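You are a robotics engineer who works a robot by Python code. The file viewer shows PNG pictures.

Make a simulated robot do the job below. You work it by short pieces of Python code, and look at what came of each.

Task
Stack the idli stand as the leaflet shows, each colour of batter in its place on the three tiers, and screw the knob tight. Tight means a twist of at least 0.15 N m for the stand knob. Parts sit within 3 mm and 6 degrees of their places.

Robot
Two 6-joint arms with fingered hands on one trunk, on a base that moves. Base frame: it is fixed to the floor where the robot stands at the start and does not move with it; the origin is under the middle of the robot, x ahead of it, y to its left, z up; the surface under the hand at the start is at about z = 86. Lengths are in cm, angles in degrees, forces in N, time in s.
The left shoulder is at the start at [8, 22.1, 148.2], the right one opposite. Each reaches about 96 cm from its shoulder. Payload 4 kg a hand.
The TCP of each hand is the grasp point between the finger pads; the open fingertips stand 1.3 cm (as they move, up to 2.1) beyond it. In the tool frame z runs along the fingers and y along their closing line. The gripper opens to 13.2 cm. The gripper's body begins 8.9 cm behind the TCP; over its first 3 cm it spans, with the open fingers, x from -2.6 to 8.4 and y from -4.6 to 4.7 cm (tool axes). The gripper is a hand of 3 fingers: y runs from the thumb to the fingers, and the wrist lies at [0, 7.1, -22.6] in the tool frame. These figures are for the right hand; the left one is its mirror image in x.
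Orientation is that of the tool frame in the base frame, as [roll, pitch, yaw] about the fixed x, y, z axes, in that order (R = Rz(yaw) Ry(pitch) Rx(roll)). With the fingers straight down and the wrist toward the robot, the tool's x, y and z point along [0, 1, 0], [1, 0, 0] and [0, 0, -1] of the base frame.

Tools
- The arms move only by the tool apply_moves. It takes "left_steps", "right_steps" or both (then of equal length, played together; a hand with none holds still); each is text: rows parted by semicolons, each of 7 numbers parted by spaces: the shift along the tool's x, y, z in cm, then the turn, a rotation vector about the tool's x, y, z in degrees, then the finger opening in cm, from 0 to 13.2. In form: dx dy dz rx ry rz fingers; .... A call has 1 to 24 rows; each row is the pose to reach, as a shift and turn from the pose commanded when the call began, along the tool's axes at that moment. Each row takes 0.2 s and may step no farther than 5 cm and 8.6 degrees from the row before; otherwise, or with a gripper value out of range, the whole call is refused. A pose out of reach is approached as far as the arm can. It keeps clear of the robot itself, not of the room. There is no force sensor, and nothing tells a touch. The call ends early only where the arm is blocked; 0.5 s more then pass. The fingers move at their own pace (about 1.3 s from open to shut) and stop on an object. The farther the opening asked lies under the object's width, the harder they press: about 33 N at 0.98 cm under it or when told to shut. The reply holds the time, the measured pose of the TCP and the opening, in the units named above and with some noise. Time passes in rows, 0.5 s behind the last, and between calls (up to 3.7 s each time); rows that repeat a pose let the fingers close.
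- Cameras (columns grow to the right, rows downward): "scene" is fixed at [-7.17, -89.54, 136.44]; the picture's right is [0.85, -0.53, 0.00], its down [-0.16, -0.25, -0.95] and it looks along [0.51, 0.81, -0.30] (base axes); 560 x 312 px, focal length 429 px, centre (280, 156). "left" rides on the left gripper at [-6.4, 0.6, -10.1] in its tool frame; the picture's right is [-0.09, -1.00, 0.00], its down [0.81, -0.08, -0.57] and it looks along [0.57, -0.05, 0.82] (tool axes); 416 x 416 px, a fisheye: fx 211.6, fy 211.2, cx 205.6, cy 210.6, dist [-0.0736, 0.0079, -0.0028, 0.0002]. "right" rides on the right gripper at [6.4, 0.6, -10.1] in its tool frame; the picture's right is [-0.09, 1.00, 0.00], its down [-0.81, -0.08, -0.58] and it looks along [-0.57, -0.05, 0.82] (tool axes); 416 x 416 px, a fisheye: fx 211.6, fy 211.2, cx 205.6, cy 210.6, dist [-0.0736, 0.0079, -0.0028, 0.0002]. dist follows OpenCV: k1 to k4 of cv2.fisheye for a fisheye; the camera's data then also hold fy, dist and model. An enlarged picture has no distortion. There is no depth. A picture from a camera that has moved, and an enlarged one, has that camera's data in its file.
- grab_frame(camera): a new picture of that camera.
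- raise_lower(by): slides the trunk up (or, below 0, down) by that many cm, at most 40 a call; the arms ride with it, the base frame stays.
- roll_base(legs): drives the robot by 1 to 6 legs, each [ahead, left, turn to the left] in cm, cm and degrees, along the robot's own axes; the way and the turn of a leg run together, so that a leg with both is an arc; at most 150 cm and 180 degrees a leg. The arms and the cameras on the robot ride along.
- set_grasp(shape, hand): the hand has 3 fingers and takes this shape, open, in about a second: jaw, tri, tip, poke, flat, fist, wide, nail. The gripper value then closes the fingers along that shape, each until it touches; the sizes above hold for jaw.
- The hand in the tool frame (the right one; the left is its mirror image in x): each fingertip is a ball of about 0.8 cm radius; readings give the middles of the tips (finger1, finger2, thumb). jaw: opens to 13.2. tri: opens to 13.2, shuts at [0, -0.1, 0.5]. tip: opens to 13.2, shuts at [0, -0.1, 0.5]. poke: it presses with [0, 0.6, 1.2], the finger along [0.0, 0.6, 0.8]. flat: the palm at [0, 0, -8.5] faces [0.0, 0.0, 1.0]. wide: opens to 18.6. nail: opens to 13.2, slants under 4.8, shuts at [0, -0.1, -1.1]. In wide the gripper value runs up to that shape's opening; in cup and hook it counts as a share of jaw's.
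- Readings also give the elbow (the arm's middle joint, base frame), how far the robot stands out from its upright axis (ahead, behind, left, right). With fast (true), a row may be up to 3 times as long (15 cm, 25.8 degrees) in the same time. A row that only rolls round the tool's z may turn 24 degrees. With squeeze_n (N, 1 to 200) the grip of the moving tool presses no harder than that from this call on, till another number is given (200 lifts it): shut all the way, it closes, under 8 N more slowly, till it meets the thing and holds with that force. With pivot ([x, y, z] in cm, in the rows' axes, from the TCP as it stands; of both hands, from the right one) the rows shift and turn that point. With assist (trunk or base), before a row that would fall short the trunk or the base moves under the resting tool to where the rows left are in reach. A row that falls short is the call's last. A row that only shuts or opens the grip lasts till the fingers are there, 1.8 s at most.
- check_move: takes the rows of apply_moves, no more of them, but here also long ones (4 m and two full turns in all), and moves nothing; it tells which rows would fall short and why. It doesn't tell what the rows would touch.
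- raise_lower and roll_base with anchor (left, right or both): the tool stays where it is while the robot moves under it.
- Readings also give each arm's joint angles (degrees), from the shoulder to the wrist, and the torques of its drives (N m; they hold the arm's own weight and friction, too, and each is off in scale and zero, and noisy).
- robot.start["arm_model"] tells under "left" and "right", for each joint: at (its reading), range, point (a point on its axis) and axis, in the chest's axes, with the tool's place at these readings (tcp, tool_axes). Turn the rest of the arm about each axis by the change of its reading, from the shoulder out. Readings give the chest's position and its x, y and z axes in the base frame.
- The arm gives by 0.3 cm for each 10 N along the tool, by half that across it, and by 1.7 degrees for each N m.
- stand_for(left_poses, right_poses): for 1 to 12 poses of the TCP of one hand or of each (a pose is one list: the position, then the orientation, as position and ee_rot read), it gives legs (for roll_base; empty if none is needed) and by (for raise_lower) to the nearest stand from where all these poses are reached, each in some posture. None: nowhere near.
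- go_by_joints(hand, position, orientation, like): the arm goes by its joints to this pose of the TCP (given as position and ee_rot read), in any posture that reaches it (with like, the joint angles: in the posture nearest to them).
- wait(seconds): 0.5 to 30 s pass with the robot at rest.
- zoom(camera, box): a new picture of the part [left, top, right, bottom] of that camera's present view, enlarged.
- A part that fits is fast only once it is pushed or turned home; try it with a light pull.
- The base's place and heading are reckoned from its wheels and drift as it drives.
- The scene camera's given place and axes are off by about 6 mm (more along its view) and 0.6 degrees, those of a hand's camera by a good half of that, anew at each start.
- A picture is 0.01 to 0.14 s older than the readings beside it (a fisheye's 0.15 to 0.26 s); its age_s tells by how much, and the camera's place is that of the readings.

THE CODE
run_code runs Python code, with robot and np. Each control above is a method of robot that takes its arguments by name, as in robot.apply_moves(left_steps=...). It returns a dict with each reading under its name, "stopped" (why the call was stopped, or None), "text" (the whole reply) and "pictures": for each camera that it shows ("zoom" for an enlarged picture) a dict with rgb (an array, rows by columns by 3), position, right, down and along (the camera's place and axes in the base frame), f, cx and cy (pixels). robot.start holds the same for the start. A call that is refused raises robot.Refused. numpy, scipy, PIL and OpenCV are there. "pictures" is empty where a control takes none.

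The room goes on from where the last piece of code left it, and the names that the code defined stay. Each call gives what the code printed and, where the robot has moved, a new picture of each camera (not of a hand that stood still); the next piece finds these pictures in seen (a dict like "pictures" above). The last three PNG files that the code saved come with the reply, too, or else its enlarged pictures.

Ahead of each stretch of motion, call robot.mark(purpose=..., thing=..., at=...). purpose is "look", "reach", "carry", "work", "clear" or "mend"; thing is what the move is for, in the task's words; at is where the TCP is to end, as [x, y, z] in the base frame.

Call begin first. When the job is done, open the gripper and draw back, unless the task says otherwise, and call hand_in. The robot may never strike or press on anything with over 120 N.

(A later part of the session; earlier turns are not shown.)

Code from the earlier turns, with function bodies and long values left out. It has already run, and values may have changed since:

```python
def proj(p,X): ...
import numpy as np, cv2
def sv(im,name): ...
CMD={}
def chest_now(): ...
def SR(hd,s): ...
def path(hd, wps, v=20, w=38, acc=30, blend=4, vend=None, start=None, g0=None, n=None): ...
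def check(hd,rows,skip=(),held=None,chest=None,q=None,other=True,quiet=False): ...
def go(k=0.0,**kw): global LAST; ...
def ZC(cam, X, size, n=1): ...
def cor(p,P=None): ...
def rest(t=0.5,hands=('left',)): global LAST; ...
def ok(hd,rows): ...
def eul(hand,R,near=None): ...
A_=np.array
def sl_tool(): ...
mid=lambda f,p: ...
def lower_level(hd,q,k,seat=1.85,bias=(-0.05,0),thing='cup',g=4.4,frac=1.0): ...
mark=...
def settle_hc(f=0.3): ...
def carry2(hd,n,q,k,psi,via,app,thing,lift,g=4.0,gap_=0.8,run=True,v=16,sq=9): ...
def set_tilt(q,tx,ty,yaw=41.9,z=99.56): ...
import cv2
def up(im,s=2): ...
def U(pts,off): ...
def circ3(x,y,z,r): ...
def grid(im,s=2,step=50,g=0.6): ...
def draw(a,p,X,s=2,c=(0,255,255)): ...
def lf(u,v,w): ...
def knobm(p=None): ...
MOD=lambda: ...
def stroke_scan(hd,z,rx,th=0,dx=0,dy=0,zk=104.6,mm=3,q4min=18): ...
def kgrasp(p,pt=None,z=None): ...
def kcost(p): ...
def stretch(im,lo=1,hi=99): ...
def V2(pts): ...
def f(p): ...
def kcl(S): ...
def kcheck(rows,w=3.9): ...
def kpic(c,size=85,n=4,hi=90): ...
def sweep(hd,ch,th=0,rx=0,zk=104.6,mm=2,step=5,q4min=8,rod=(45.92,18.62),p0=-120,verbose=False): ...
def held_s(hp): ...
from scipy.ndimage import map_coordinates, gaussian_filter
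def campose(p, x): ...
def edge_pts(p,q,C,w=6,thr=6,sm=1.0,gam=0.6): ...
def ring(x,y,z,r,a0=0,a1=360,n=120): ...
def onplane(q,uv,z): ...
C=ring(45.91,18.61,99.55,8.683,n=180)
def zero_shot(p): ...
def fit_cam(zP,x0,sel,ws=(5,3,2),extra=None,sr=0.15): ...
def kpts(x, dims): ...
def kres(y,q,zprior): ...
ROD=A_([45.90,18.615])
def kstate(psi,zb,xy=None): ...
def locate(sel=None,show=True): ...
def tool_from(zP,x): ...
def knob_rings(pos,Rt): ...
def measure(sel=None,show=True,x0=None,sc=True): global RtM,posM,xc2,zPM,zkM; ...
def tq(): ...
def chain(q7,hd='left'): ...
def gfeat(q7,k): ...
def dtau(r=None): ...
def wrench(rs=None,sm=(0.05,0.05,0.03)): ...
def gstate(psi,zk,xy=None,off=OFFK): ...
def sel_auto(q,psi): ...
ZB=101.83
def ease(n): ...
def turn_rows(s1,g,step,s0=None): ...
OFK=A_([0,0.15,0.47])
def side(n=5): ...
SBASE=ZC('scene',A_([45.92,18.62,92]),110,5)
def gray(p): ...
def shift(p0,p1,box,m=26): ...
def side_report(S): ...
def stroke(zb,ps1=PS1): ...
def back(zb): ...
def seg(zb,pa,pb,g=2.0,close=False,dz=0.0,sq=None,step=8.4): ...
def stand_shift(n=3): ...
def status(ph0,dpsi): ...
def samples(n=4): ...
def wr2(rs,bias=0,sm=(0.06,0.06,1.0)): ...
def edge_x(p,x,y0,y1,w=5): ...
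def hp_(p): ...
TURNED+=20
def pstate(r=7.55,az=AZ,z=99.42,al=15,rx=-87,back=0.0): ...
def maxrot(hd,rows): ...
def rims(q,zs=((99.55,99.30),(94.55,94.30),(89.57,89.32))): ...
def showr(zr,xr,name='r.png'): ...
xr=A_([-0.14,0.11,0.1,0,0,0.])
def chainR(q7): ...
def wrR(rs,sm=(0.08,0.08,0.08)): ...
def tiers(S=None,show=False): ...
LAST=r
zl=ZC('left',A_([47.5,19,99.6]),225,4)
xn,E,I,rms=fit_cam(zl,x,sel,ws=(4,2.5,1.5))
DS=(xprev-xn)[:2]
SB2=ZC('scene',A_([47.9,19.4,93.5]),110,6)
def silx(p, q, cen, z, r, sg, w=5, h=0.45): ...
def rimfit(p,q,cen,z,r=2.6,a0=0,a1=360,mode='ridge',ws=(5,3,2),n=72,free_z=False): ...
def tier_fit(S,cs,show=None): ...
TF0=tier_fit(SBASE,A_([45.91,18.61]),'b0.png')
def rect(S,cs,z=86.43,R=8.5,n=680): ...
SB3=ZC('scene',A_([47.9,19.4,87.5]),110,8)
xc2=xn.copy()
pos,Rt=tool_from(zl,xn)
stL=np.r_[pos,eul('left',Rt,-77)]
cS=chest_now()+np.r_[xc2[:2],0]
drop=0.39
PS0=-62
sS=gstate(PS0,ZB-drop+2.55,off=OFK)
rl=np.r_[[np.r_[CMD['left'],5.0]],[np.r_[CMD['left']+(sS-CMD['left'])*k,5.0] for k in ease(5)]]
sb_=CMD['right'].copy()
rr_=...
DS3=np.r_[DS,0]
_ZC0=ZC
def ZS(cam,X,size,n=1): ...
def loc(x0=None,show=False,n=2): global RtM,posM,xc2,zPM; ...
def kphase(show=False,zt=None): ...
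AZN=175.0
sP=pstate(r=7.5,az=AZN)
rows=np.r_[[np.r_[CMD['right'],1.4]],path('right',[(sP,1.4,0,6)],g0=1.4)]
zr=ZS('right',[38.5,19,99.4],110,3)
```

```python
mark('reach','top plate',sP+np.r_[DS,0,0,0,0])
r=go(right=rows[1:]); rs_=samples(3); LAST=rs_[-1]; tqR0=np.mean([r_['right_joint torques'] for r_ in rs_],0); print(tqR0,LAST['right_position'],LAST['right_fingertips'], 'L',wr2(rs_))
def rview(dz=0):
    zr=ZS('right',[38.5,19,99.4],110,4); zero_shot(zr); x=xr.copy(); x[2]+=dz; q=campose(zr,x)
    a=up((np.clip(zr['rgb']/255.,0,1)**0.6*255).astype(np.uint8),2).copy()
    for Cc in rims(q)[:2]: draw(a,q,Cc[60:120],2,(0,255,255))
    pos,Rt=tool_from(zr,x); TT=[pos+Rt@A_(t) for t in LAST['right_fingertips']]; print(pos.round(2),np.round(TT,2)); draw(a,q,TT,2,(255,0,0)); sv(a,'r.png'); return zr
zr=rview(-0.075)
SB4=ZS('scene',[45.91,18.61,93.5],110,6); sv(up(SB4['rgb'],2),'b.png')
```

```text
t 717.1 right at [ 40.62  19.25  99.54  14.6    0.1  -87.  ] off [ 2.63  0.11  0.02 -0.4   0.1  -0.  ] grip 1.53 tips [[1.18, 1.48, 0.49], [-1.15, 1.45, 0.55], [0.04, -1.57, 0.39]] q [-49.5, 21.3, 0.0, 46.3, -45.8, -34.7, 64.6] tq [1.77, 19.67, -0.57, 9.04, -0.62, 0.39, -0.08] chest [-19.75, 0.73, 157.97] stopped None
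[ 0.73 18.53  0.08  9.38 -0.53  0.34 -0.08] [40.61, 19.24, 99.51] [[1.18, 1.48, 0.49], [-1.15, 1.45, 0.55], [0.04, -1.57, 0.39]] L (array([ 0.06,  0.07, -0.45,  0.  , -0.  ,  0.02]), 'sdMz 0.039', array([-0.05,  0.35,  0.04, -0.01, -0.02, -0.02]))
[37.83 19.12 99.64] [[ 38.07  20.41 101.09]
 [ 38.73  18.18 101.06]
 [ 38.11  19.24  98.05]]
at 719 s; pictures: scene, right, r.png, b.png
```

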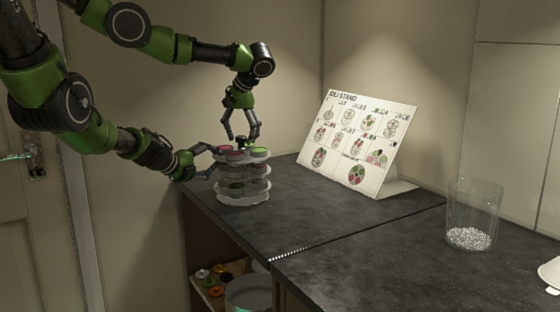

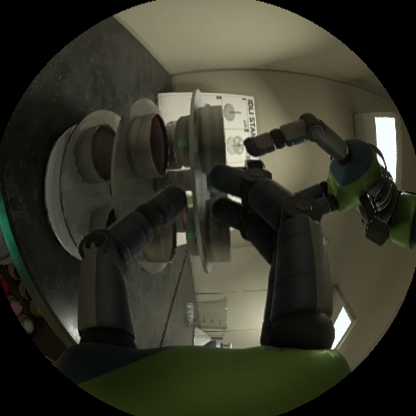

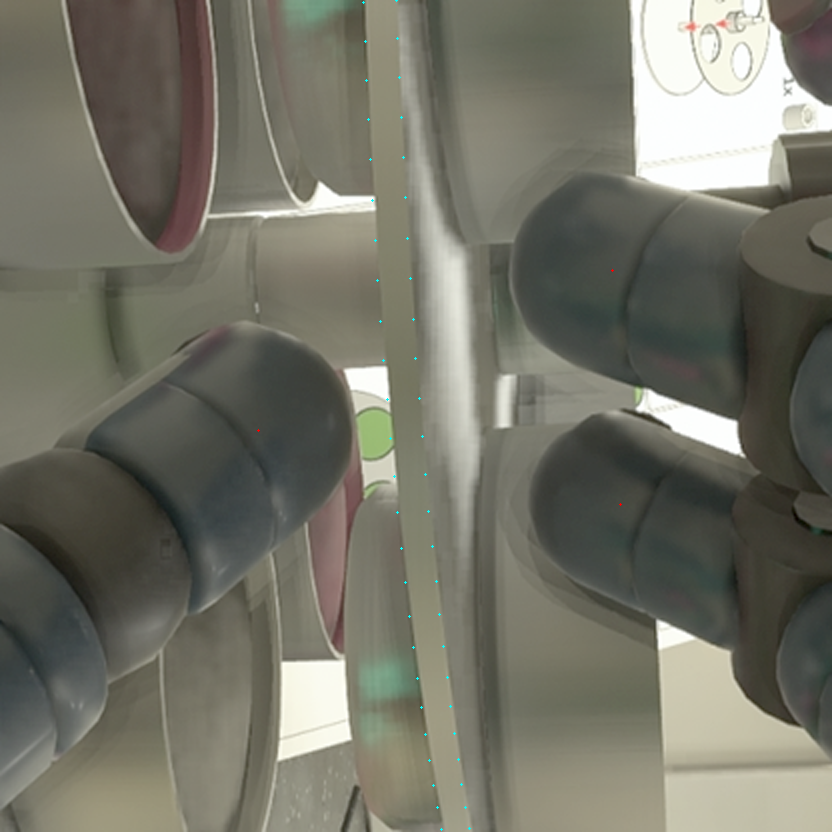

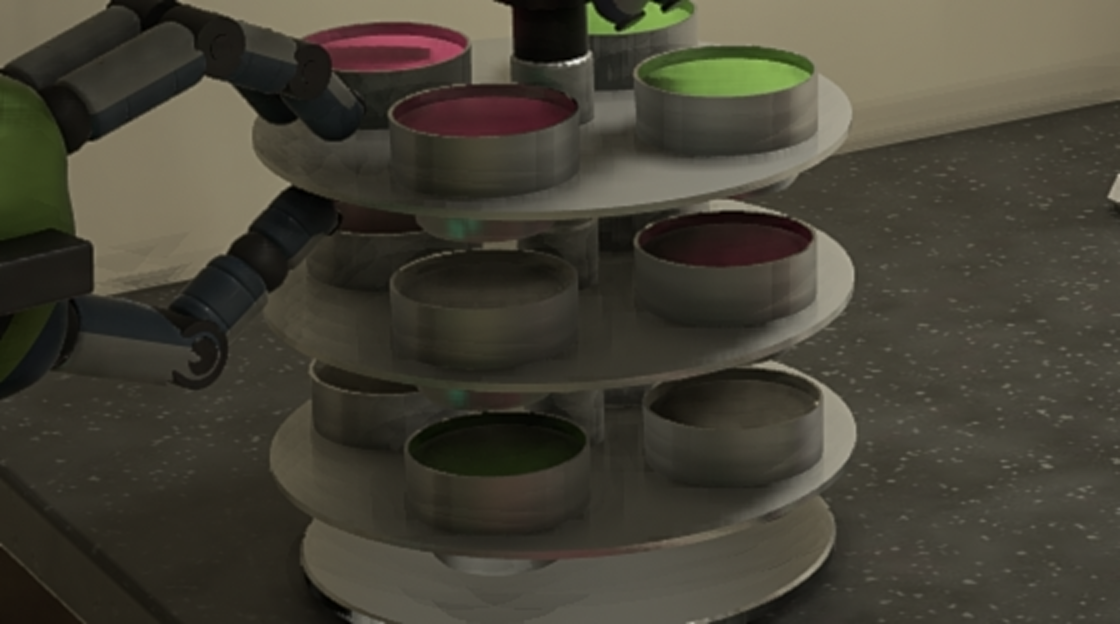

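```python
HB=hp_(SB4)
BOX={3:(190,64,296,88),2:(190,148,296,174),1:(198,230,300,256)}
EDG={3:(None,(420,46,432,66)),2:(None,(421,126,433,146)),1:(None,(422,206,434,226))}
BOXR={3:(312,44,414,70),2:(312,130,414,156),1:(316,210,416,236)}
def tiers(show=False,n=4):
    S=ZS('scene',[45.91,18.61,93.5],110,n); H=hp_(S); out=[]
    for t in (1,2,3):
        c_=shift(HB,H,BOX[t],16); tr=shift(HB,H,EDG[t][1],10)
        out.append('T%d yaw %+.2f shift %+.2f dz %+.2f (%.2f)'%(t,(c_[0]-tr[0])/1.5,tr[0]/17.3,-c_[1]/16.5,c_[2]))
    if show: sv(up(S['rgb'],2),'b.png')
    return ' | '.join(out)
z0=CMD['right'][2]
for dz in (0.62,0.74,0.84,0.92):
    s=CMD['right'].copy(); s[2]=z0-dz
    rows=np.array([np.r_[0.5*(s+CMD['right']),1.4],np.r_[s,1.4]])
    mark('work','top plate',s+np.r_[DS,0,0,0,0]); r=go(right=rows); rs_=[r]+samples(1); LAST=rs_[-1]
    w=wrR(rs_); print(dz,'R',w,tiers())
    if w[0][2]>4.0: break
zr=rview(-0.075); print(tiers(True))
```

```text
t 719.4 right at [ 40.53  19.24  98.78  14.4    0.1  -87.  ] off [ 2.54  0.1  -0.12 -0.6   0.1  -0.  ] grip 1.53 tips [[1.18, 1.48, 0.49], [-1.15, 1.45, 0.55], [0.04, -1.57, 0.39]] q [-49.5, 22.1, 0.0, 43.7, -47.6, -33.5, 66.9] tq [0.39, 20.52, 0.18, 8.95, -0.66, 0.37, 0.03] chest [-19.75, 0.72, 157.97] stopped None
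0.62 R (array([-0.75,  0.16, -0.48, -0.01, -0.01,  0.03]), array([-0.06,  1.64, -0.29, -0.05, -0.05,  0.08])) T1 yaw +0.01 shift -0.00 dz +0.00 (0.99) | T2 yaw +0.01 shift -0.00 dz +0.00 (0.93) | T3 yaw +0.01 shift -0.00 dz -0.00 (0.96)
t 720.6 right at [ 40.58  19.31  98.73  14.4    0.1  -87.  ] off [ 2.59  0.17 -0.05 -0.6   0.1  -0.  ] grip 1.54 tips [[1.18, 1.48, 0.49], [-1.15, 1.45, 0.55], [0.04, -1.57, 0.39]] q [-49.6, 22.4, 0.0, 43.2, -48.1, -33.3, 67.3] tq [1.23, 19.36, 0.13, 8.41, -0.53, 0.4, 0.01] chest [-19.76, 0.72, 157.98] stopped None
0.74 R (array([-0.53,  0.01,  0.24, -0.06, -0.01,  0.03]), array([ 0.06,  0.68, -0.74,  0.05,  0.  ,  0.11])) T1 yaw -0.05 shift +0.00 dz -0.00 (0.98) | T2 yaw -0.05 shift -0.00 dz +0.00 (0.90) | T3 yaw -0.21 shift +0.00 dz -0.00 (0.92)
t 721.8 right at [ 40.48  19.36  98.76  14.5    0.1  -87.  ] off [ 2.49  0.22  0.08 -0.5   0.1  -0.  ] grip 1.55 tips [[1.2, 1.64, 0.5], [-1.15, 1.45, 0.55], [0.04, -1.57, 0.39]] q [-49.6, 22.6, 0.0, 42.6, -48.5, -33.1, 67.9] tq [-0.05, 19.0, -0.29, 8.54, -0.52, 0.34, 0.08] chest [-19.76, 0.72, 157.98] stopped None
0.84 R (array([ 0.91,  0.66, -0.31, -0.05, -0.  ,  0.03]), array([-0.2 ,  0.19, -0.91,  0.05, -0.04,  0.12])) T1 yaw -0.13 shift +0.00 dz -0.00 (0.98) | T2 yaw -0.17 shift +0.00 dz +0.00 (0.86) | T3 yaw -0.61 shift +0.00 dz -0.00 (0.92)
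t 723.2 right at [ 40.5   19.38  98.57  14.3    0.1  -87.  ] off [ 2.51  0.24 -0.03 -0.7   0.1  -0.  ] grip 1.53 tips [[1.19, 1.54, 0.55], [-1.09, 1.66, 0.54], [0.04, -1.57, 0.39]] q [-49.6, 22.7, 0.0, 42.3, -48.8, -32.9, 68.2] tq [2.42, 17.79, -0.25, 8.74, -0.26, 0.11, -0.02] chest [-19.82, 0.72, 157.98] stopped None
0.92 R (array([-4.01, -0.72,  3.54, -0.01,  0.  ,  0.  ]), array([ 1.32, -0.46, -0.97,  0.24, -0.24,  0.05])) T1 yaw -0.50 shift +0.01 dz -0.01 (0.93) | T2 yaw -0.49 shift +0.00 dz -0.02 (0.66) | T3 yaw -1.51 shift +0.01 dz -0.05 (0.87)
[37.83 19.04 98.74] [[ 38.13  20.36 100.24]
 [ 38.72  18.16 100.37]
 [ 38.11  19.16  97.15]]
T1 yaw -0.63 shift +0.01 dz -0.01 (0.93) | T2 yaw -0.71 shift +0.00 dz -0.03 (0.68) | T3 yaw -2.29 shift +0.02 dz -0.04 (0.77)
at 725 s; pictures: scene, right, r.png, b.png
```

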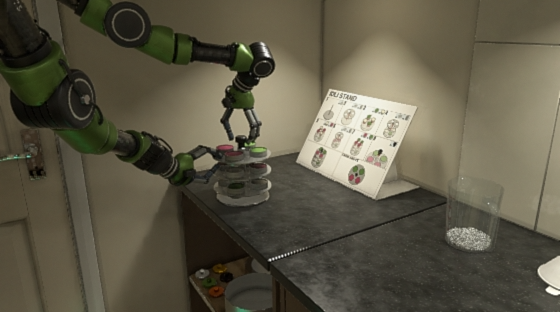

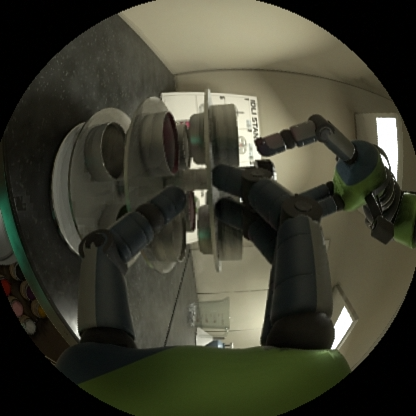

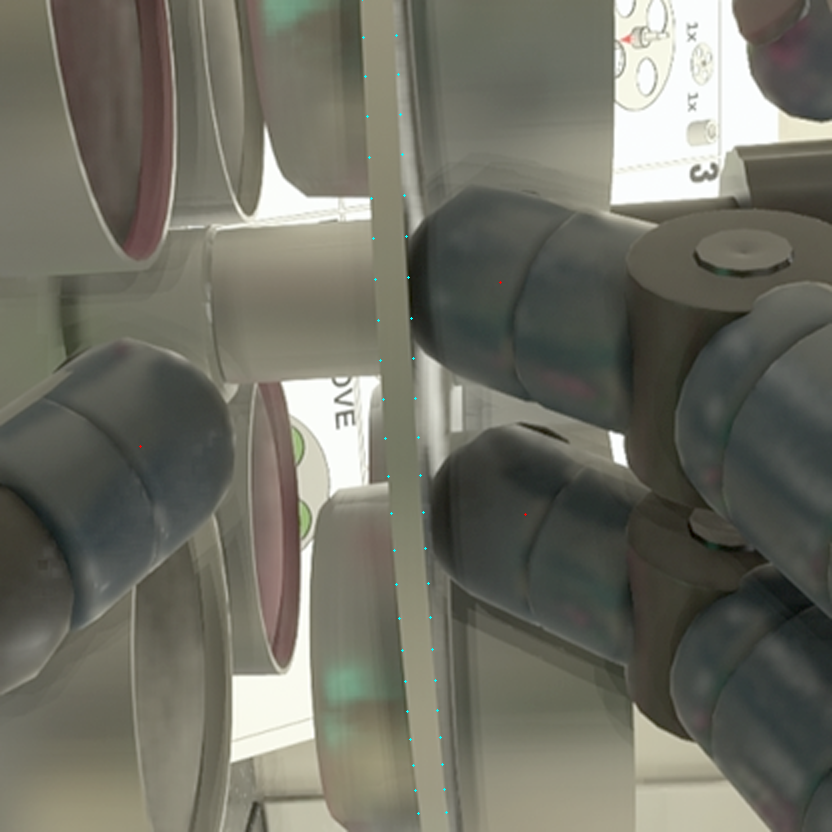

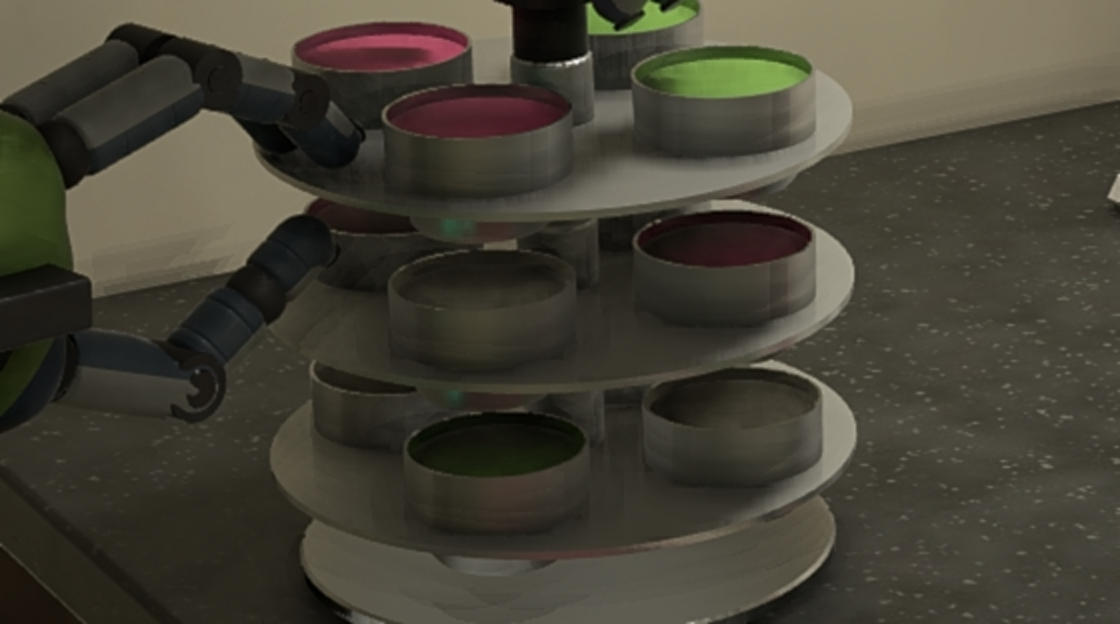

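```python
def rturn(deg,dr=0.0,dz=0.0,n=4):
    s0=CMD['right'].copy(); c0=A_([45.91,18.61]); rows=[]
    for k in ease(n):
        a=np.radians(deg*k); Q=A_([[np.cos(a),-np.sin(a)],[np.sin(a),np.cos(a)]]); v=Q@(s0[:2]-c0); v*=1+dr*k/np.linalg.norm(v)
        s=s0.copy(); s[:2]=c0+v; s[2]+=dz*k; s[3]+=deg*k; rows.append(np.r_[s,1.4])
    return np.array(rows)
rows=rturn(3.8,0.08); mark('mend','top plate',rows[-1][:6]+np.r_[DS,0,0,0,0])
r=go(right=rows); rs_=[r]+samples(1); LAST=rs_[-1]; print('R',wrR(rs_),tiers())
r=robot.wait(seconds=1); LAST=r; print('R',wrR([r]),tiers(True)); st,rms=loc(); print(kphase())
```

```text
t 726.0 right at [ 40.42  18.83  98.62  18.1    0.1  -86.8 ] off [ 2.53  0.22  0.02 -0.7   0.1   0.2 ] grip 1.5 tips [[1.17, 1.59, 0.57], [-1.09, 1.66, 0.54], [0.04, -1.57, 0.39]] q [-47.9, 19.9, 0.0, 46.9, -43.3, -30.7, 59.1] tq [2.41, 17.3, -0.58, 8.85, -0.25, 0.12, 0.0] chest [-19.81, 0.7, 157.98] stopped None
R (array([-2.54, -0.68,  2.69, -0.08, -0.02,  0.01]), array([ 1.06, -0.97, -0.54,  0.28, -0.14,  0.1 ])) T1 yaw -0.83 shift +0.01 dz -0.01 (0.95) | T2 yaw -0.87 shift -0.00 dz -0.02 (0.75) | T3 yaw -3.23 shift +0.02 dz -0.01 (0.73)
R (array([-2.04, -0.59,  2.22, -0.05, -0.02,  0.02]), array([ 0.51, -0.36, -0.44,  0.23, -0.16,  0.08])) T1 yaw -0.88 shift +0.00 dz -0.00 (0.96) | T2 yaw -0.92 shift -0.00 dz -0.02 (0.73) | T3 yaw -3.79 shift +0.01 dz -0.01 (0.75)
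fit [-2.06 -0.56 -0.03  0.01  0.62  0.  ] 0.12 62 true [ 45.91  18.65 104.4  -61.92  -0.62   0.29] true-CMD [ 0.08 -0.1  -0.06  0.08 -0.62  0.29]
(21.18, 0.027, array([45.94, 18.61]), 1.414, 0.008)
at 728 s; pictures: scene, right, b.png
```

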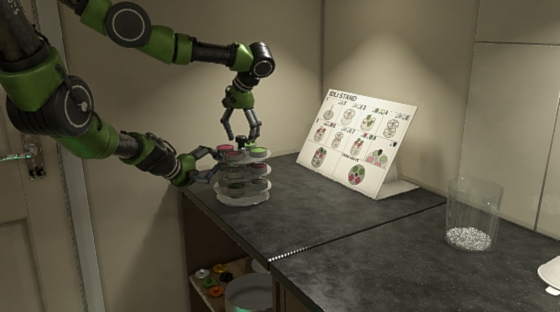

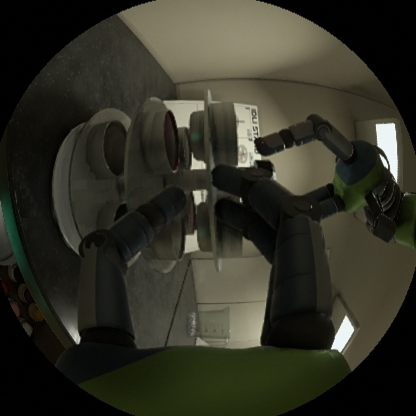

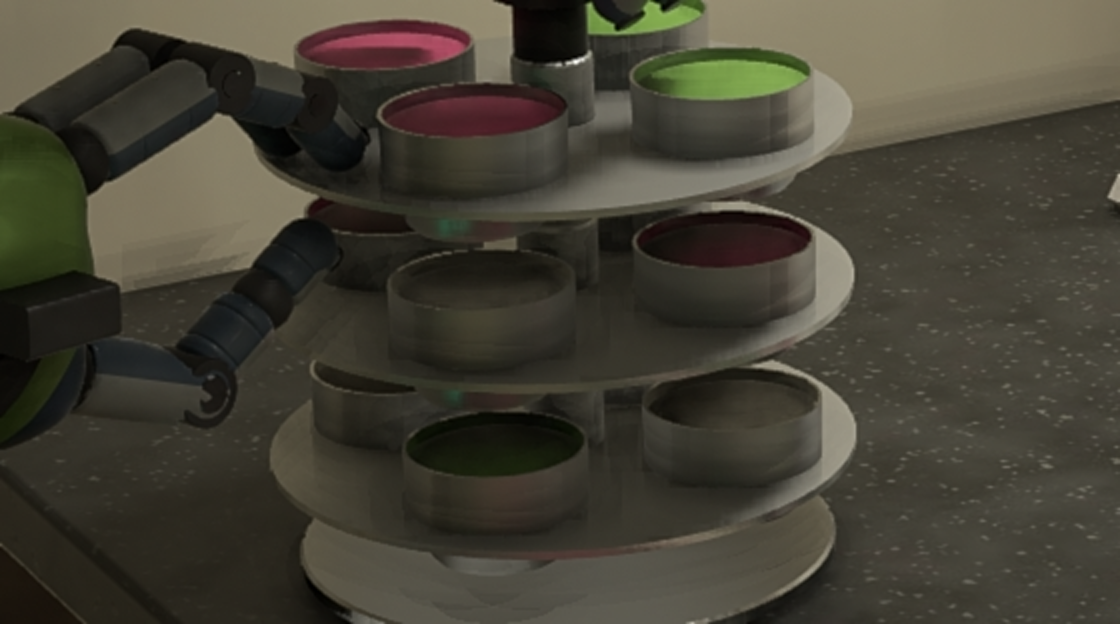

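```python
rows=rturn(0,0.0,0.55,2); mark('mend','top plate',rows[-1][:6]+np.r_[DS,0,0,0,0])
r=go(right=rows); rs_=[r]+samples(1); LAST=rs_[-1]; print('R',wrR(rs_),tiers(True)); st,rms=loc(); print(kphase())
def top_yaw(show=False):
    z=ZS('left',[45.91,18.61,100.5],225,3); zero_shot(z); q=campose(z,xc2); out=[]
    a=up((np.clip(z['rgb']/255.,0,1)**0.7*255).astype(np.uint8),2).copy()
    for nm,k in (('BL',0),('FL',1),('FR',2),('BR',3)):
        an=np.radians(42+TY+90*k); cen=A_([45.91,18.61])+5.284*A_([np.cos(an),np.sin(an)])
        c_,E,e=rimfit(z,q,cen,101.34,2.58,ws=(6,3,2)); d=c_[:2]-[45.91,18.61]
        out.append((nm,round(float(np.hypot(*d)),2),round(float((np.degrees(np.arctan2(d[1],d[0]))-42+45)%90-45),1),round(float(e),2))); draw(a,q,ring(*c_,2.58,n=48),2,(255,255,0))
    if show: sv(a,'p.png')
    return out
TY=-5; print(top_yaw(True))
```

```text
t 728.6 right at [ 40.34  18.84  99.12  18.     0.1  -86.7 ] off [ 2.45  0.23 -0.03 -0.8   0.1   0.3 ] grip 1.48 tips [[1.23, 1.58, 0.54], [-1.23, 1.59, 0.49], [0.04, -1.57, 0.39]] q [-47.9, 19.1, 0.0, 48.9, -41.7, -31.8, 57.3] tq [0.41, 17.47, 0.38, 9.69, -0.44, 0.47, -0.07] chest [-19.77, 0.71, 157.97] stopped None
R (array([ 0.89,  0.01,  0.05, -0.03, -0.01,  0.  ]), array([-0.22, -0.65,  0.16,  0.08,  0.03, -0.  ])) T1 yaw -0.87 shift +0.00 dz -0.00 (0.97) | T2 yaw -0.89 shift -0.01 dz -0.01 (0.82) | T3 yaw -3.94 shift +0.01 dz +0.02 (0.74)
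fit [-2.17 -0.55 -0.1   0.    0.18  0.  ] 0.1 62 true [ 45.9   18.66 104.37 -61.92  -0.25   0.07] true-CMD [ 0.07 -0.09 -0.09  0.08 -0.25  0.07]
(21.18, 0.027, array([45.9, 18.6]), 1.413, 0.008)
[('BL', 5.14, -3.4, 0.01), ('FL', 5.3, -2.6, 0.04), ('FR', 5.26, -4.4, 0.25), ('BR', 5.3, -4.1, 0.25)]
at 729 s; pictures: scene, right, b.png, p.png
```

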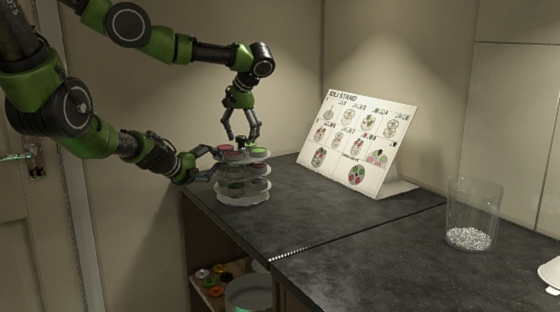

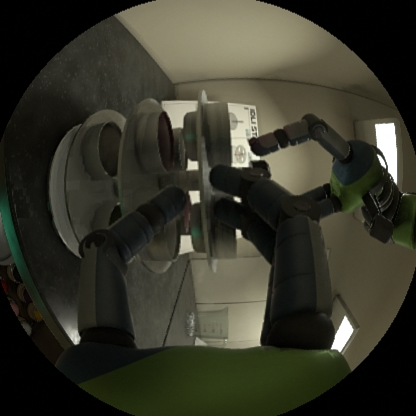

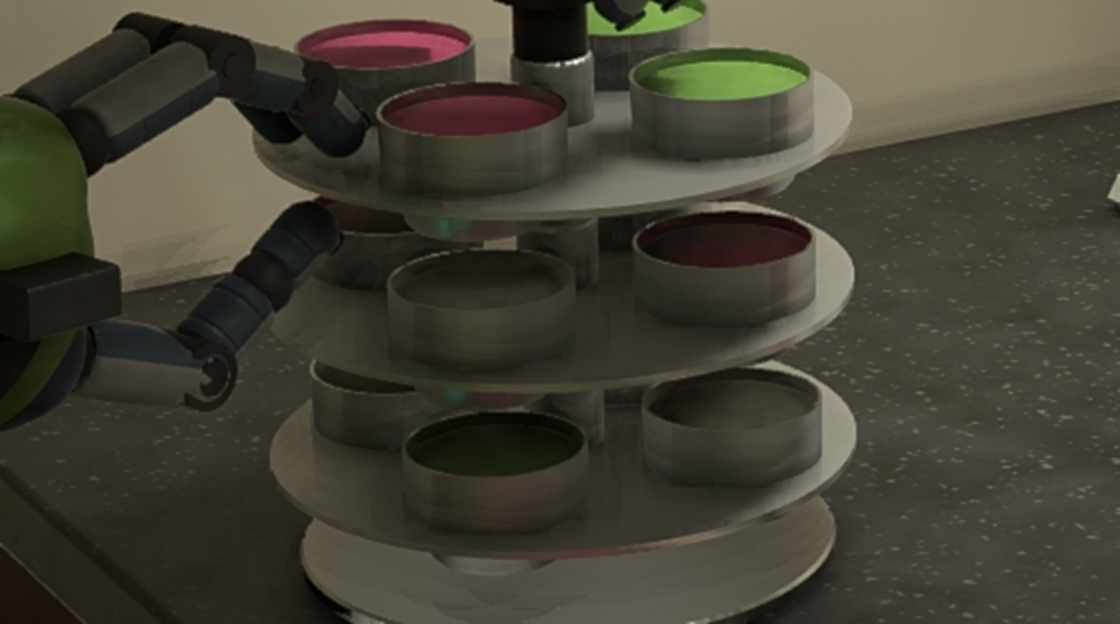

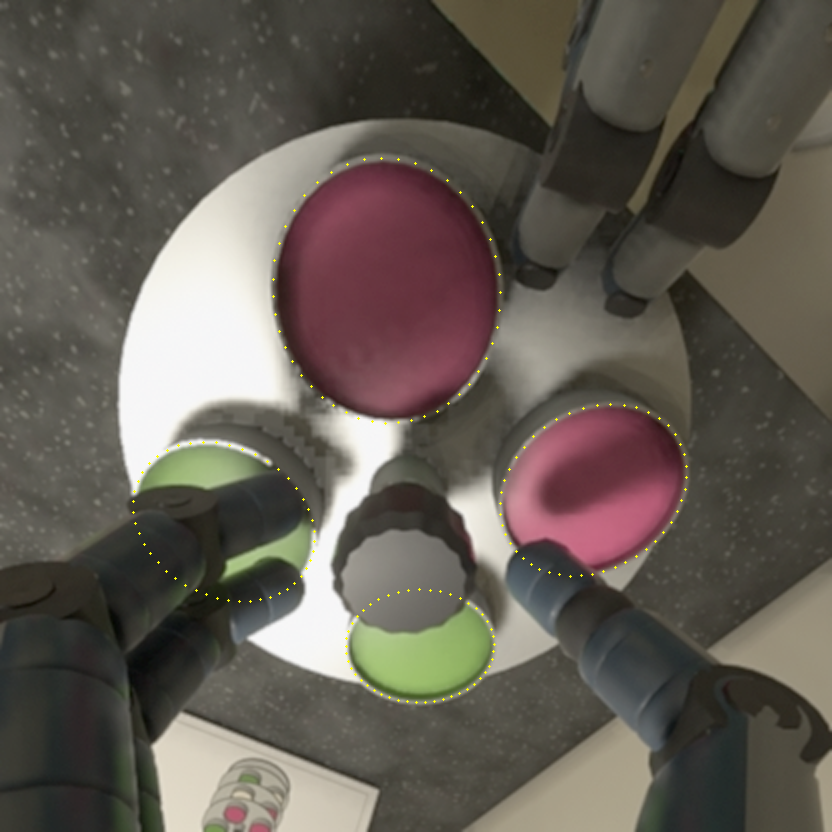

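```python
CMD['left'][:3]+=0.8*(st[:3]-CMD['left'][:3])
ZG=ZB-drop+2.55
sS=gstate(PS0,ZG,off=OFK)
sb_=CMD['right'].copy(); h=A_([np.cos(np.radians(17)),np.sin(np.radians(17)),0]); sb_[:3]-=6.5*h; sb_[2]+=0.15
rr_=np.array([np.r_[CMD['right']+(sb_-CMD['right'])*k,1.4] for k in ease(6)])
rl=np.array([np.r_[sS,g_] for g_ in (5.0,5.0,4.2,3.6,1.8,1.8)])
check('right',rr_,chest=cS,skip=('P3',)); ok('right',rr_); ok('left',rl)
mark('clear','top plate',sb_+np.r_[DS,0,0,0,0])
r=go(left=rl,right=rr_,squeeze_n=20); rs_=[r]+samples(2); LAST=rs_[-1]; print(wr2(rs_)); print(tiers(True)); st,rms=loc(); print(kphase(True)); print(top_yaw())
```

```text
right 6 rows; ik err 0.01; joint margin 50.9 (0.0, 'j4') dq/row 3 q [-52.   7.  66. -40. -38.  57.] [('3FR', (1.02, 0.0)), ('P2', (1.61, 0.0)), ('3FL', (2.21, 0.0)), ('2FR', (2.22, 0.0)), ('2FL', (2.82, 0.0))]
t 730.9 left at [ 48.34  18.84 104.46 -62.7   -0.2    0.1 ] off [ 2.51  0.09  0.   -0.7  -0.2   0.1 ] grip 2.89 tips [[-1.15, 1.99, 0.41], [1.23, 2.1, 0.54], [-0.05, -2.13, 0.29]] q [-7.7, 48.8, 0.0, 32.5, -32.5, -105.2, -55.6] tq [-0.13, 22.78, 0.67, 8.23, -0.36, -0.23, 0.05] chest [-19.79, 0.7, 157.97] stopped None
t 730.9 right at [ 34.24  16.96  99.23  18.1    0.1  -86.9 ] off [ 2.57  0.25 -0.07 -0.7   0.1   0.1 ] grip 1.48 tips [[1.23, 1.58, 0.54], [-1.23, 1.59, 0.49], [0.04, -1.57, 0.39]] q [-52.3, 8.4, 0.0, 64.5, -40.2, -38.1, 57.4] tq [0.46, 13.55, -0.91, 10.54, -0.56, 0.36, 0.11] chest [-19.79, 0.7, 157.97] stopped None
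(array([-0.75,  0.2 , -1.81,  0.  ,  0.  ,  0.01]), 'sdMz 0.039', array([-0.09,  1.32,  0.93, -0.08,  0.11,  0.05]))
T1 yaw -0.77 shift +0.00 dz +0.00 (0.97) | T2 yaw -0.90 shift +0.00 dz -0.00 (0.88) | T3 yaw -4.23 shift +0.02 dz +0.03 (0.67)
fit [-2.08 -0.55 -0.12  0.01  0.14 -0.  ] 0.11 63 true [ 45.73  18.71 104.43 -61.99  -0.27   0.  ] true-CMD [-0.1  -0.04 -0.03  0.01 -0.27  0.  ]
(21.18, 0.027, array([45.9, 18.6]), 1.412, 0.008)
[('BL', 5.14, -3.7, 0.03), ('FL', 5.29, -2.6, 0.02), ('FR', 5.25, -4.4, 0.25), ('BR', 5.31, -4.2, 0.02)]
at 732 s; pictures: scene, right, left, b.png, k.png
```

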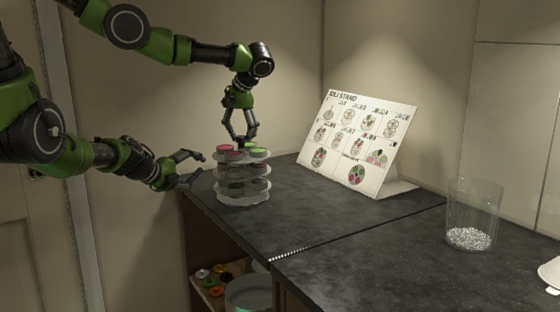

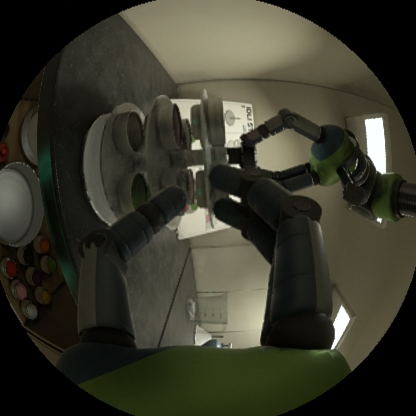

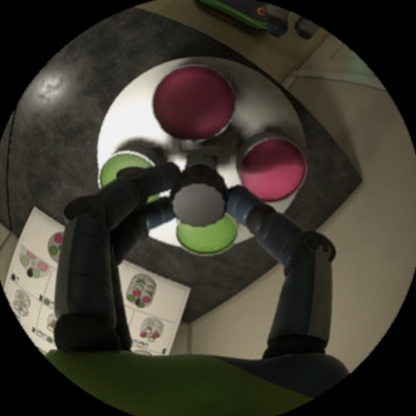

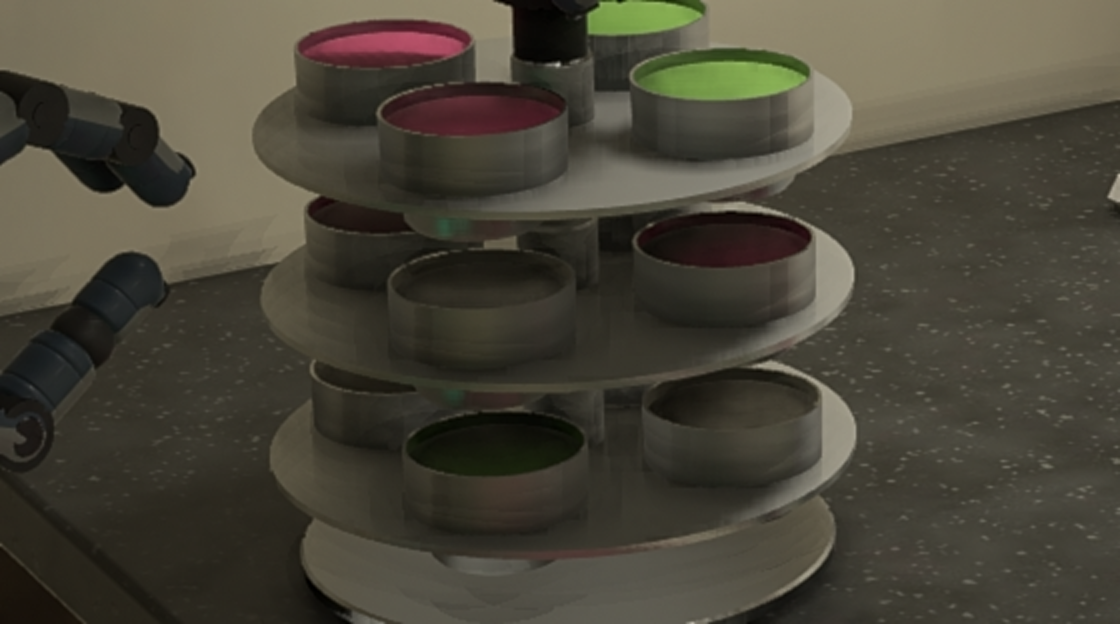

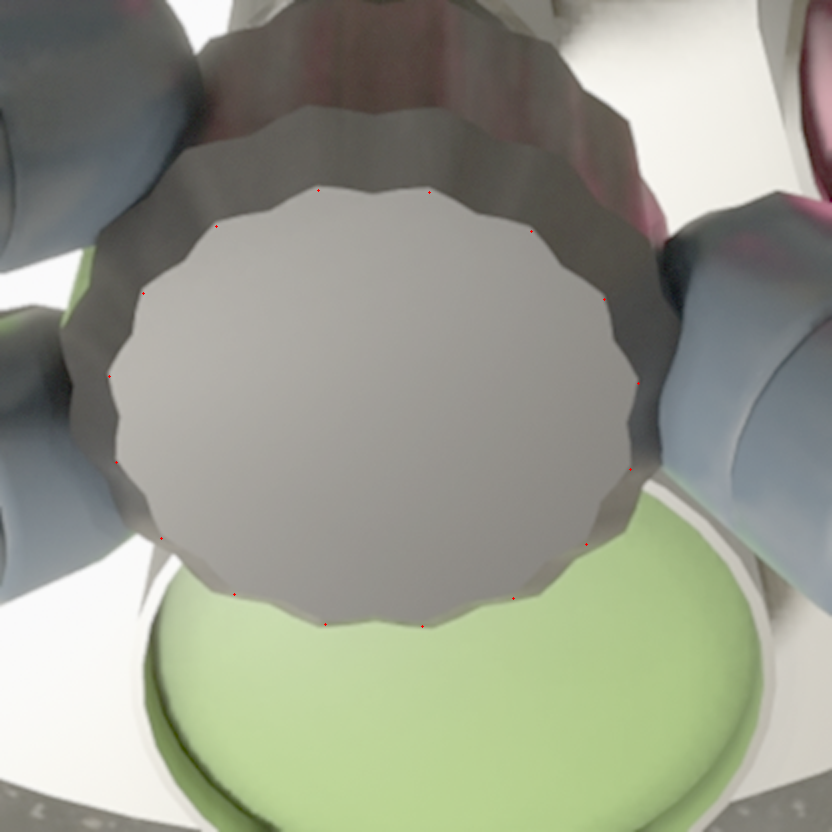

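```python
def tiers_abs(show=False,n=4):
    S=ZS('scene',[45.91,18.61,93.5],110,n); q=cor(S); cs=A_([45.91,18.61])+DS
    v=cs-q['position'][:2]; v=v/np.linalg.norm(v); n_=A_([v[1],-v[0]]); out=[]; b=up((np.clip(S['rgb']/255.,0,1)**0.7*255).astype(np.uint8),2).copy()
    for t,zt in ((1,89.57),(2,94.55),(3,99.55)):
        e=0.5*(silx(S,q,cs,zt-0.12,8.683,1,h=0.05)[0]+silx(S,q,cs,zt-0.12,8.683,-1,h=0.05)[0])
        best=None
        for y0 in (TA[t-1]-4,TA[t-1],TA[t-1]+4):
            an=np.radians(222+y0); c_,E,er=rimfit(S,q,cs+e*n_+5.284*A_([np.cos(an),np.sin(an)]),zt+1.79,2.58,ws=(4,2.5,1.5))
            sc=len(E)/(er+0.1)
            if best is None or sc>best[0]: best=(sc,c_)
        c_=best[1]; draw(b,q,ring(*c_,2.58,n=36),2,(255,255,0))
        lat=(c_[:2]-cs)@n_-e; an=np.radians(222); lat0=5.284*A_([np.cos(an),np.sin(an)])@n_+(TF0[t][2][0][1]-0.5*(TF0[t][0]+TF0[t][1]))
        yaw=np.degrees(np.arcsin(lat/5.284)-np.arcsin(lat0/5.284)); TA[t-1]=yaw
        out.append('T%d %+.2f (side %+.2f)'%(t,yaw,e))
    if show: sv(b,'b.png')
    return ' | '.join(out)
TA=[-1,-3,-4]; print(tiers_abs(True))
PRESS=0.3; LAT=A_([0.0,0.02])
def S_t(ps,press=None):
    press=PRESS if press is None else press
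    k=(PS0-ps)/360*0.1; u=np.clip((-115-ps)/57,0,1)
    return gstate(ps,ZG-k-0.14*u-press,ROD+u*A_([0.04,0.04])+LAT,off=OFK)
def twist(pb,n=2,pre=False):
    global LAST
    pa=CMD['left'][3]; rows=[np.r_[S_t(pa),1.8]] if pre else []
    rows+=[np.r_[S_t(pa+(pb-pa)*k),1.8] for k in np.linspace(0,1,n+1)[1:]]
    rows=np.array(rows); mark('work','stand knob',rows[-1][:6]+np.r_[DS,0,0,0,0]); r=go(left=rows); print('   twist',wr2([r])); return r
ph=kphase()[0]
r=twist(-88,2,pre=True); TURNED+=26
print(tiers_abs(True)); st,rms=loc(); k=kphase(); print(k,'knob turned',round(-26+((k[0]-ph+26)+11.25)%22.5-11.25,1)); ph=k[0]; TY=TA[2]; print(top_yaw())
```

```text
T1 -0.60 (side -0.05) | T2 -3.22 (side -0.03) | T3 -4.11 (side +0.00)
t 733.1 left at [ 48.49  18.87 104.27 -88.7    0.1    0.2 ] off [ 2.6   0.09  0.12 -0.7   0.1   0.2 ] grip 2.9 tips [[-1.15, 1.99, 0.41], [1.23, 2.1, 0.54], [-0.05, -2.13, 0.29]] q [-8.9, 39.8, 0.0, 49.0, -39.6, -96.3, -80.2] tq [-0.68, 19.57, 0.58, 7.6, -0.32, 0.22, 0.03] chest [-19.96, 0.68, 158.02] stopped None
   twist (array([-0.95,  0.18,  1.76, -0.02,  0.01,  0.13]), 'sdMz 0.055', array([-0.59, -0.95, -0.17,  0.09,  0.32,  0.  ]))
T1 -0.78 (side -0.05) | T2 -3.47 (side -0.03) | T3 -4.64 (side +0.01)
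fit [-2.13 -0.49 -0.03 -0.11  0.08 -0.  ] 0.16 80 true [ 45.79  18.78 104.4  -87.88  -0.03  -0.01] true-CMD [-0.11 -0.01  0.25  0.12 -0.03 -0.01]
(18.32, 0.028, array([45.89, 18.59]), 1.411, 0.006) knob turned -25.4
[('BL', 5.14, -5.7, 0.23), ('FL', 5.3, -4.6, 0.26), ('FR', 5.25, -6.3, 0.27), ('BR', 5.22, -6.0, 0.52)]
at 733 s; pictures: scene, left, b.png
```

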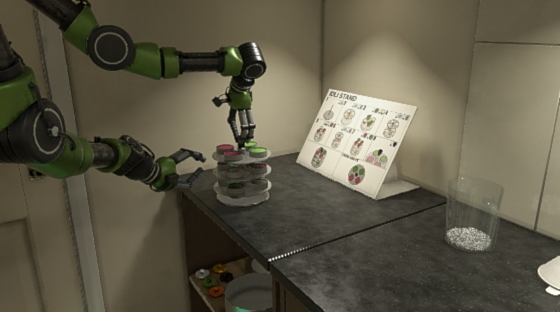

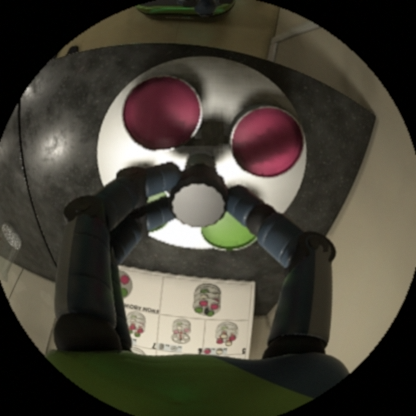

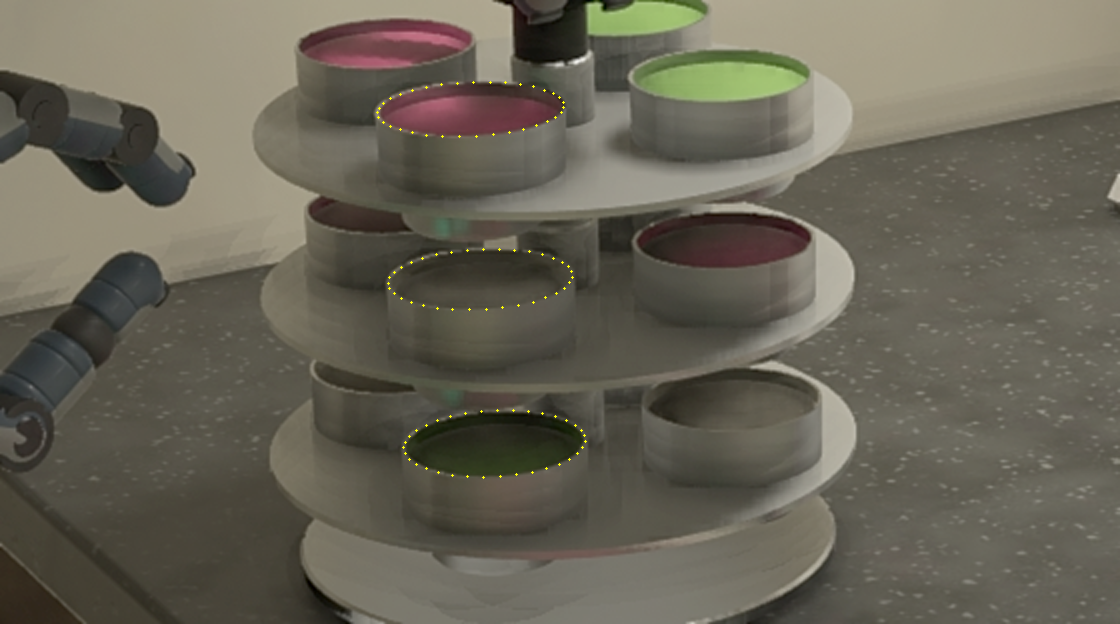

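```python
print(tiers_abs()); print(top_yaw())
r=twist(-116,2); TURNED+=28
print(tiers_abs(True)); st,rms=loc(); k=kphase(); print(k,'knob turned',round(-28+((k[0]-ph+28)+11.25)%22.5-11.25,1)); ph=k[0]; TY=TA[2]; print(top_yaw(True))
```

```text
T1 -0.78 (side -0.05) | T2 -3.43 (side -0.03) | T3 -4.61 (side +0.01)
[('BL', 5.14, -5.7, 0.24), ('FL', 5.3, -4.6, 0.25), ('FR', 5.26, -6.3, 0.49), ('BR', 5.21, -6.1, 0.51)]
t 734.1 left at [  48.53   19.01  104.37 -116.6     0.      0.3 ] off [ 2.56  0.24  0.23 -0.6   0.    0.3 ] grip 2.9 tips [[-1.15, 1.99, 0.41], [1.23, 2.1, 0.54], [-0.05, -2.13, 0.29]] q [-8.7, 32.5, 0.0, 61.6, -38.7, -82.5, -105.3] tq [-1.16, 17.77, 0.49, 7.71, 0.27, 0.46, 0.09] chest [-19.97, 0.73, 158.02] stopped None
   twist (array([-1.06,  2.03,  3.03,  0.01,  0.  ,  0.15]), 'sdMz 0.055', array([-1.07, -1.36, -0.49,  0.68,  0.34,  0.06]))
T1 -0.93 (side -0.04) | T2 -3.91 (side -0.01) | T3 -5.21 (side +0.01)
fit [-2.17 -0.55 -0.09 -0.07  0.07  0.  ] 0.1 72 true [  45.86   18.79  104.39 -115.87    0.02    0.12] true-CMD [-0.11  0.02  0.25  0.13  0.02  0.12]
(13.49, 0.028, array([45.87, 18.58]), 1.414, 0.007) knob turned -27.3
[('BL', 5.13, -5.8, 0.26), ('FL', 5.31, -4.8, 0.25), ('FR', 5.27, -6.9, 0.23), ('BR', 5.27, -6.7, 0.21)]
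at 734 s; pictures: scene, left, b.png, p.png
```

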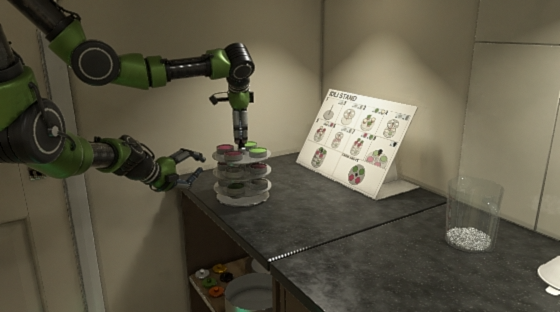

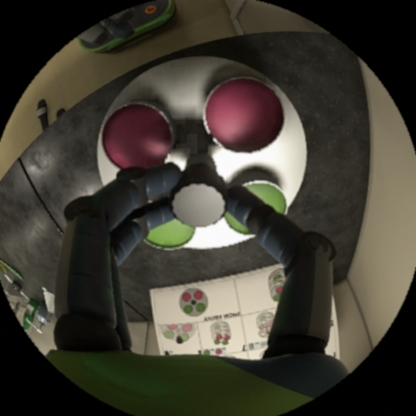

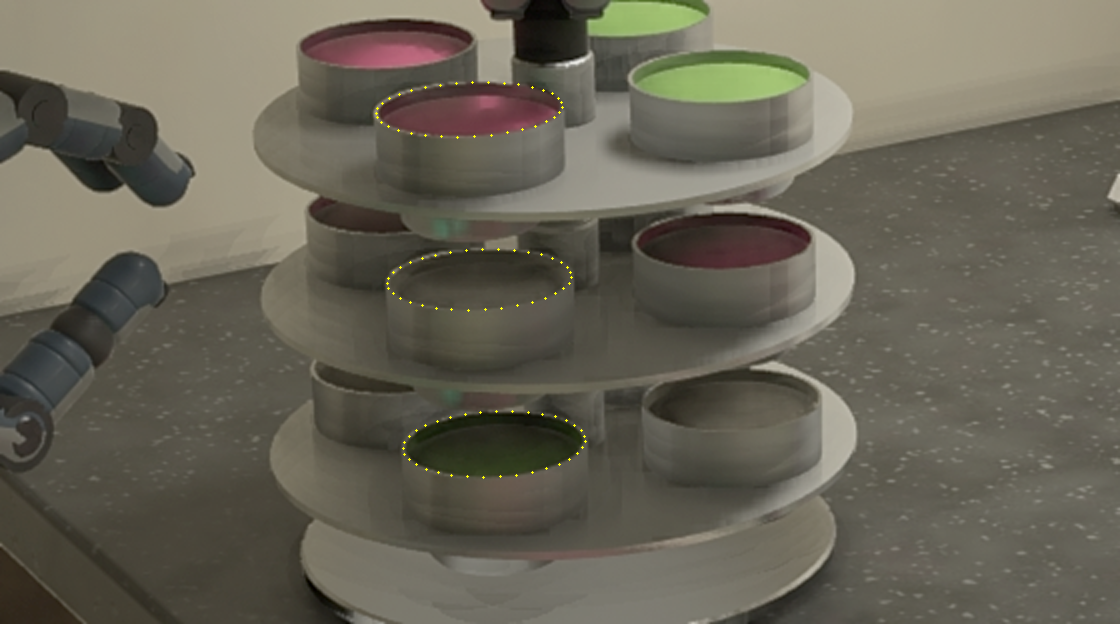

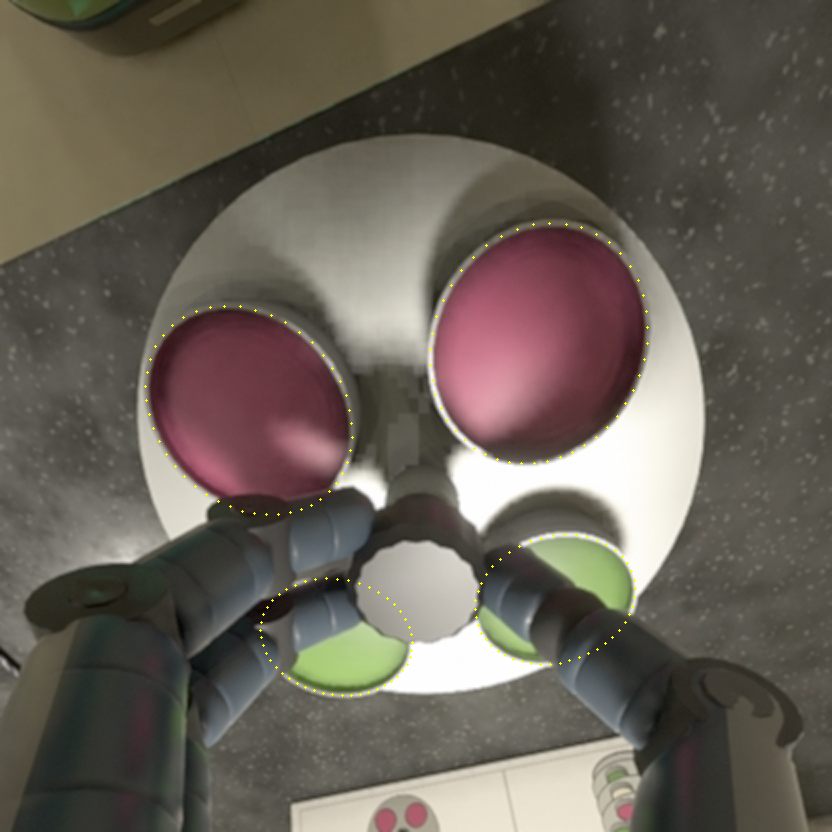

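```python
LAT=A_([0.0,0.06])
for pb in (-144,-172):
    r=twist(pb,2); TURNED+=28
    t_=tiers_abs(True); print(t_); st,rms=loc(); k=kphase(); dk=-28+((k[0]-ph+28)+11.25)%22.5-11.25; print(k,'knob turned',round(dk,1)); ph=k[0]
    if wr2([r])[0][5]>0.3 or TA[0]<-3: break
```

```text
t 735.1 left at [  48.68   19.04  104.36 -144.7    -0.1     0.  ] off [ 2.64  0.26  0.29 -0.7  -0.1   0.  ] grip 2.9 tips [[-1.15, 1.99, 0.41], [1.23, 2.1, 0.54], [-0.05, -2.13, 0.29]] q [-6.8, 27.4, 0.0, 70.0, -28.5, -68.7, -132.9] tq [-0.26, 15.51, 0.39, 7.21, 0.22, 0.33, 0.03] chest [-19.99, 0.7, 158.02] stopped None
   twist (array([-0.51,  0.92,  4.39,  0.02,  0.  ,  0.14]), 'sdMz 0.057', array([-0.16, -2.55, -1.32,  0.49,  0.  ,  0.  ]))
T1 -1.04 (side -0.04) | T2 -4.27 (side -0.01) | T3 -5.97 (side +0.02)
fit [-2.14 -0.68 -0.11 -0.04  0.03  0.  ] 0.18 63 true [  45.99   18.76  104.39 -143.88   -0.21   -0.16] true-CMD [-0.06 -0.02  0.32  0.12 -0.21 -0.16]
(8.35, 0.027, array([45.9 , 18.56]), 1.416, 0.007) knob turned -27.6
t 736.1 left at [  48.71   18.91  104.49 -172.6     0.      0.1 ] off [ 2.62  0.17  0.5  -0.6   0.    0.1 ] grip 2.92 tips [[-1.15, 1.99, 0.41], [1.15, 2.11, 0.36], [-0.05, -2.13, 0.29]] q [-3.7, 24.5, 0.0, 74.5, -9.2, -59.8, -165.7] tq [-0.91, 13.57, 0.58, 6.8, 0.61, 0.07, 0.06] chest [-19.86, 0.75, 158.11] stopped None
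   twist (array([0.54, 1.9 , 5.36, 0.03, 0.01, 0.2 ]), 'sdMz 0.061', array([-0.81, -3.96, -2.  ,  0.63, -0.42,  0.03]))
T1 -1.28 (side -0.04) | T2 -4.68 (side -0.02) | T3 -6.84 (side +0.02)
fit [-2.04 -0.59 -0.08 -0.02  0.21  0.  ] 0.12 83 true [  46.07   18.72  104.38 -171.84    0.08   -0.17] true-CMD [-0.02 -0.02  0.39  0.16  0.08 -0.17]
(3.02, 0.027, array([45.91, 18.57]), 1.419, 0.013) knob turned -27.8
at 736 s; pictures: scene, left, b.png
```

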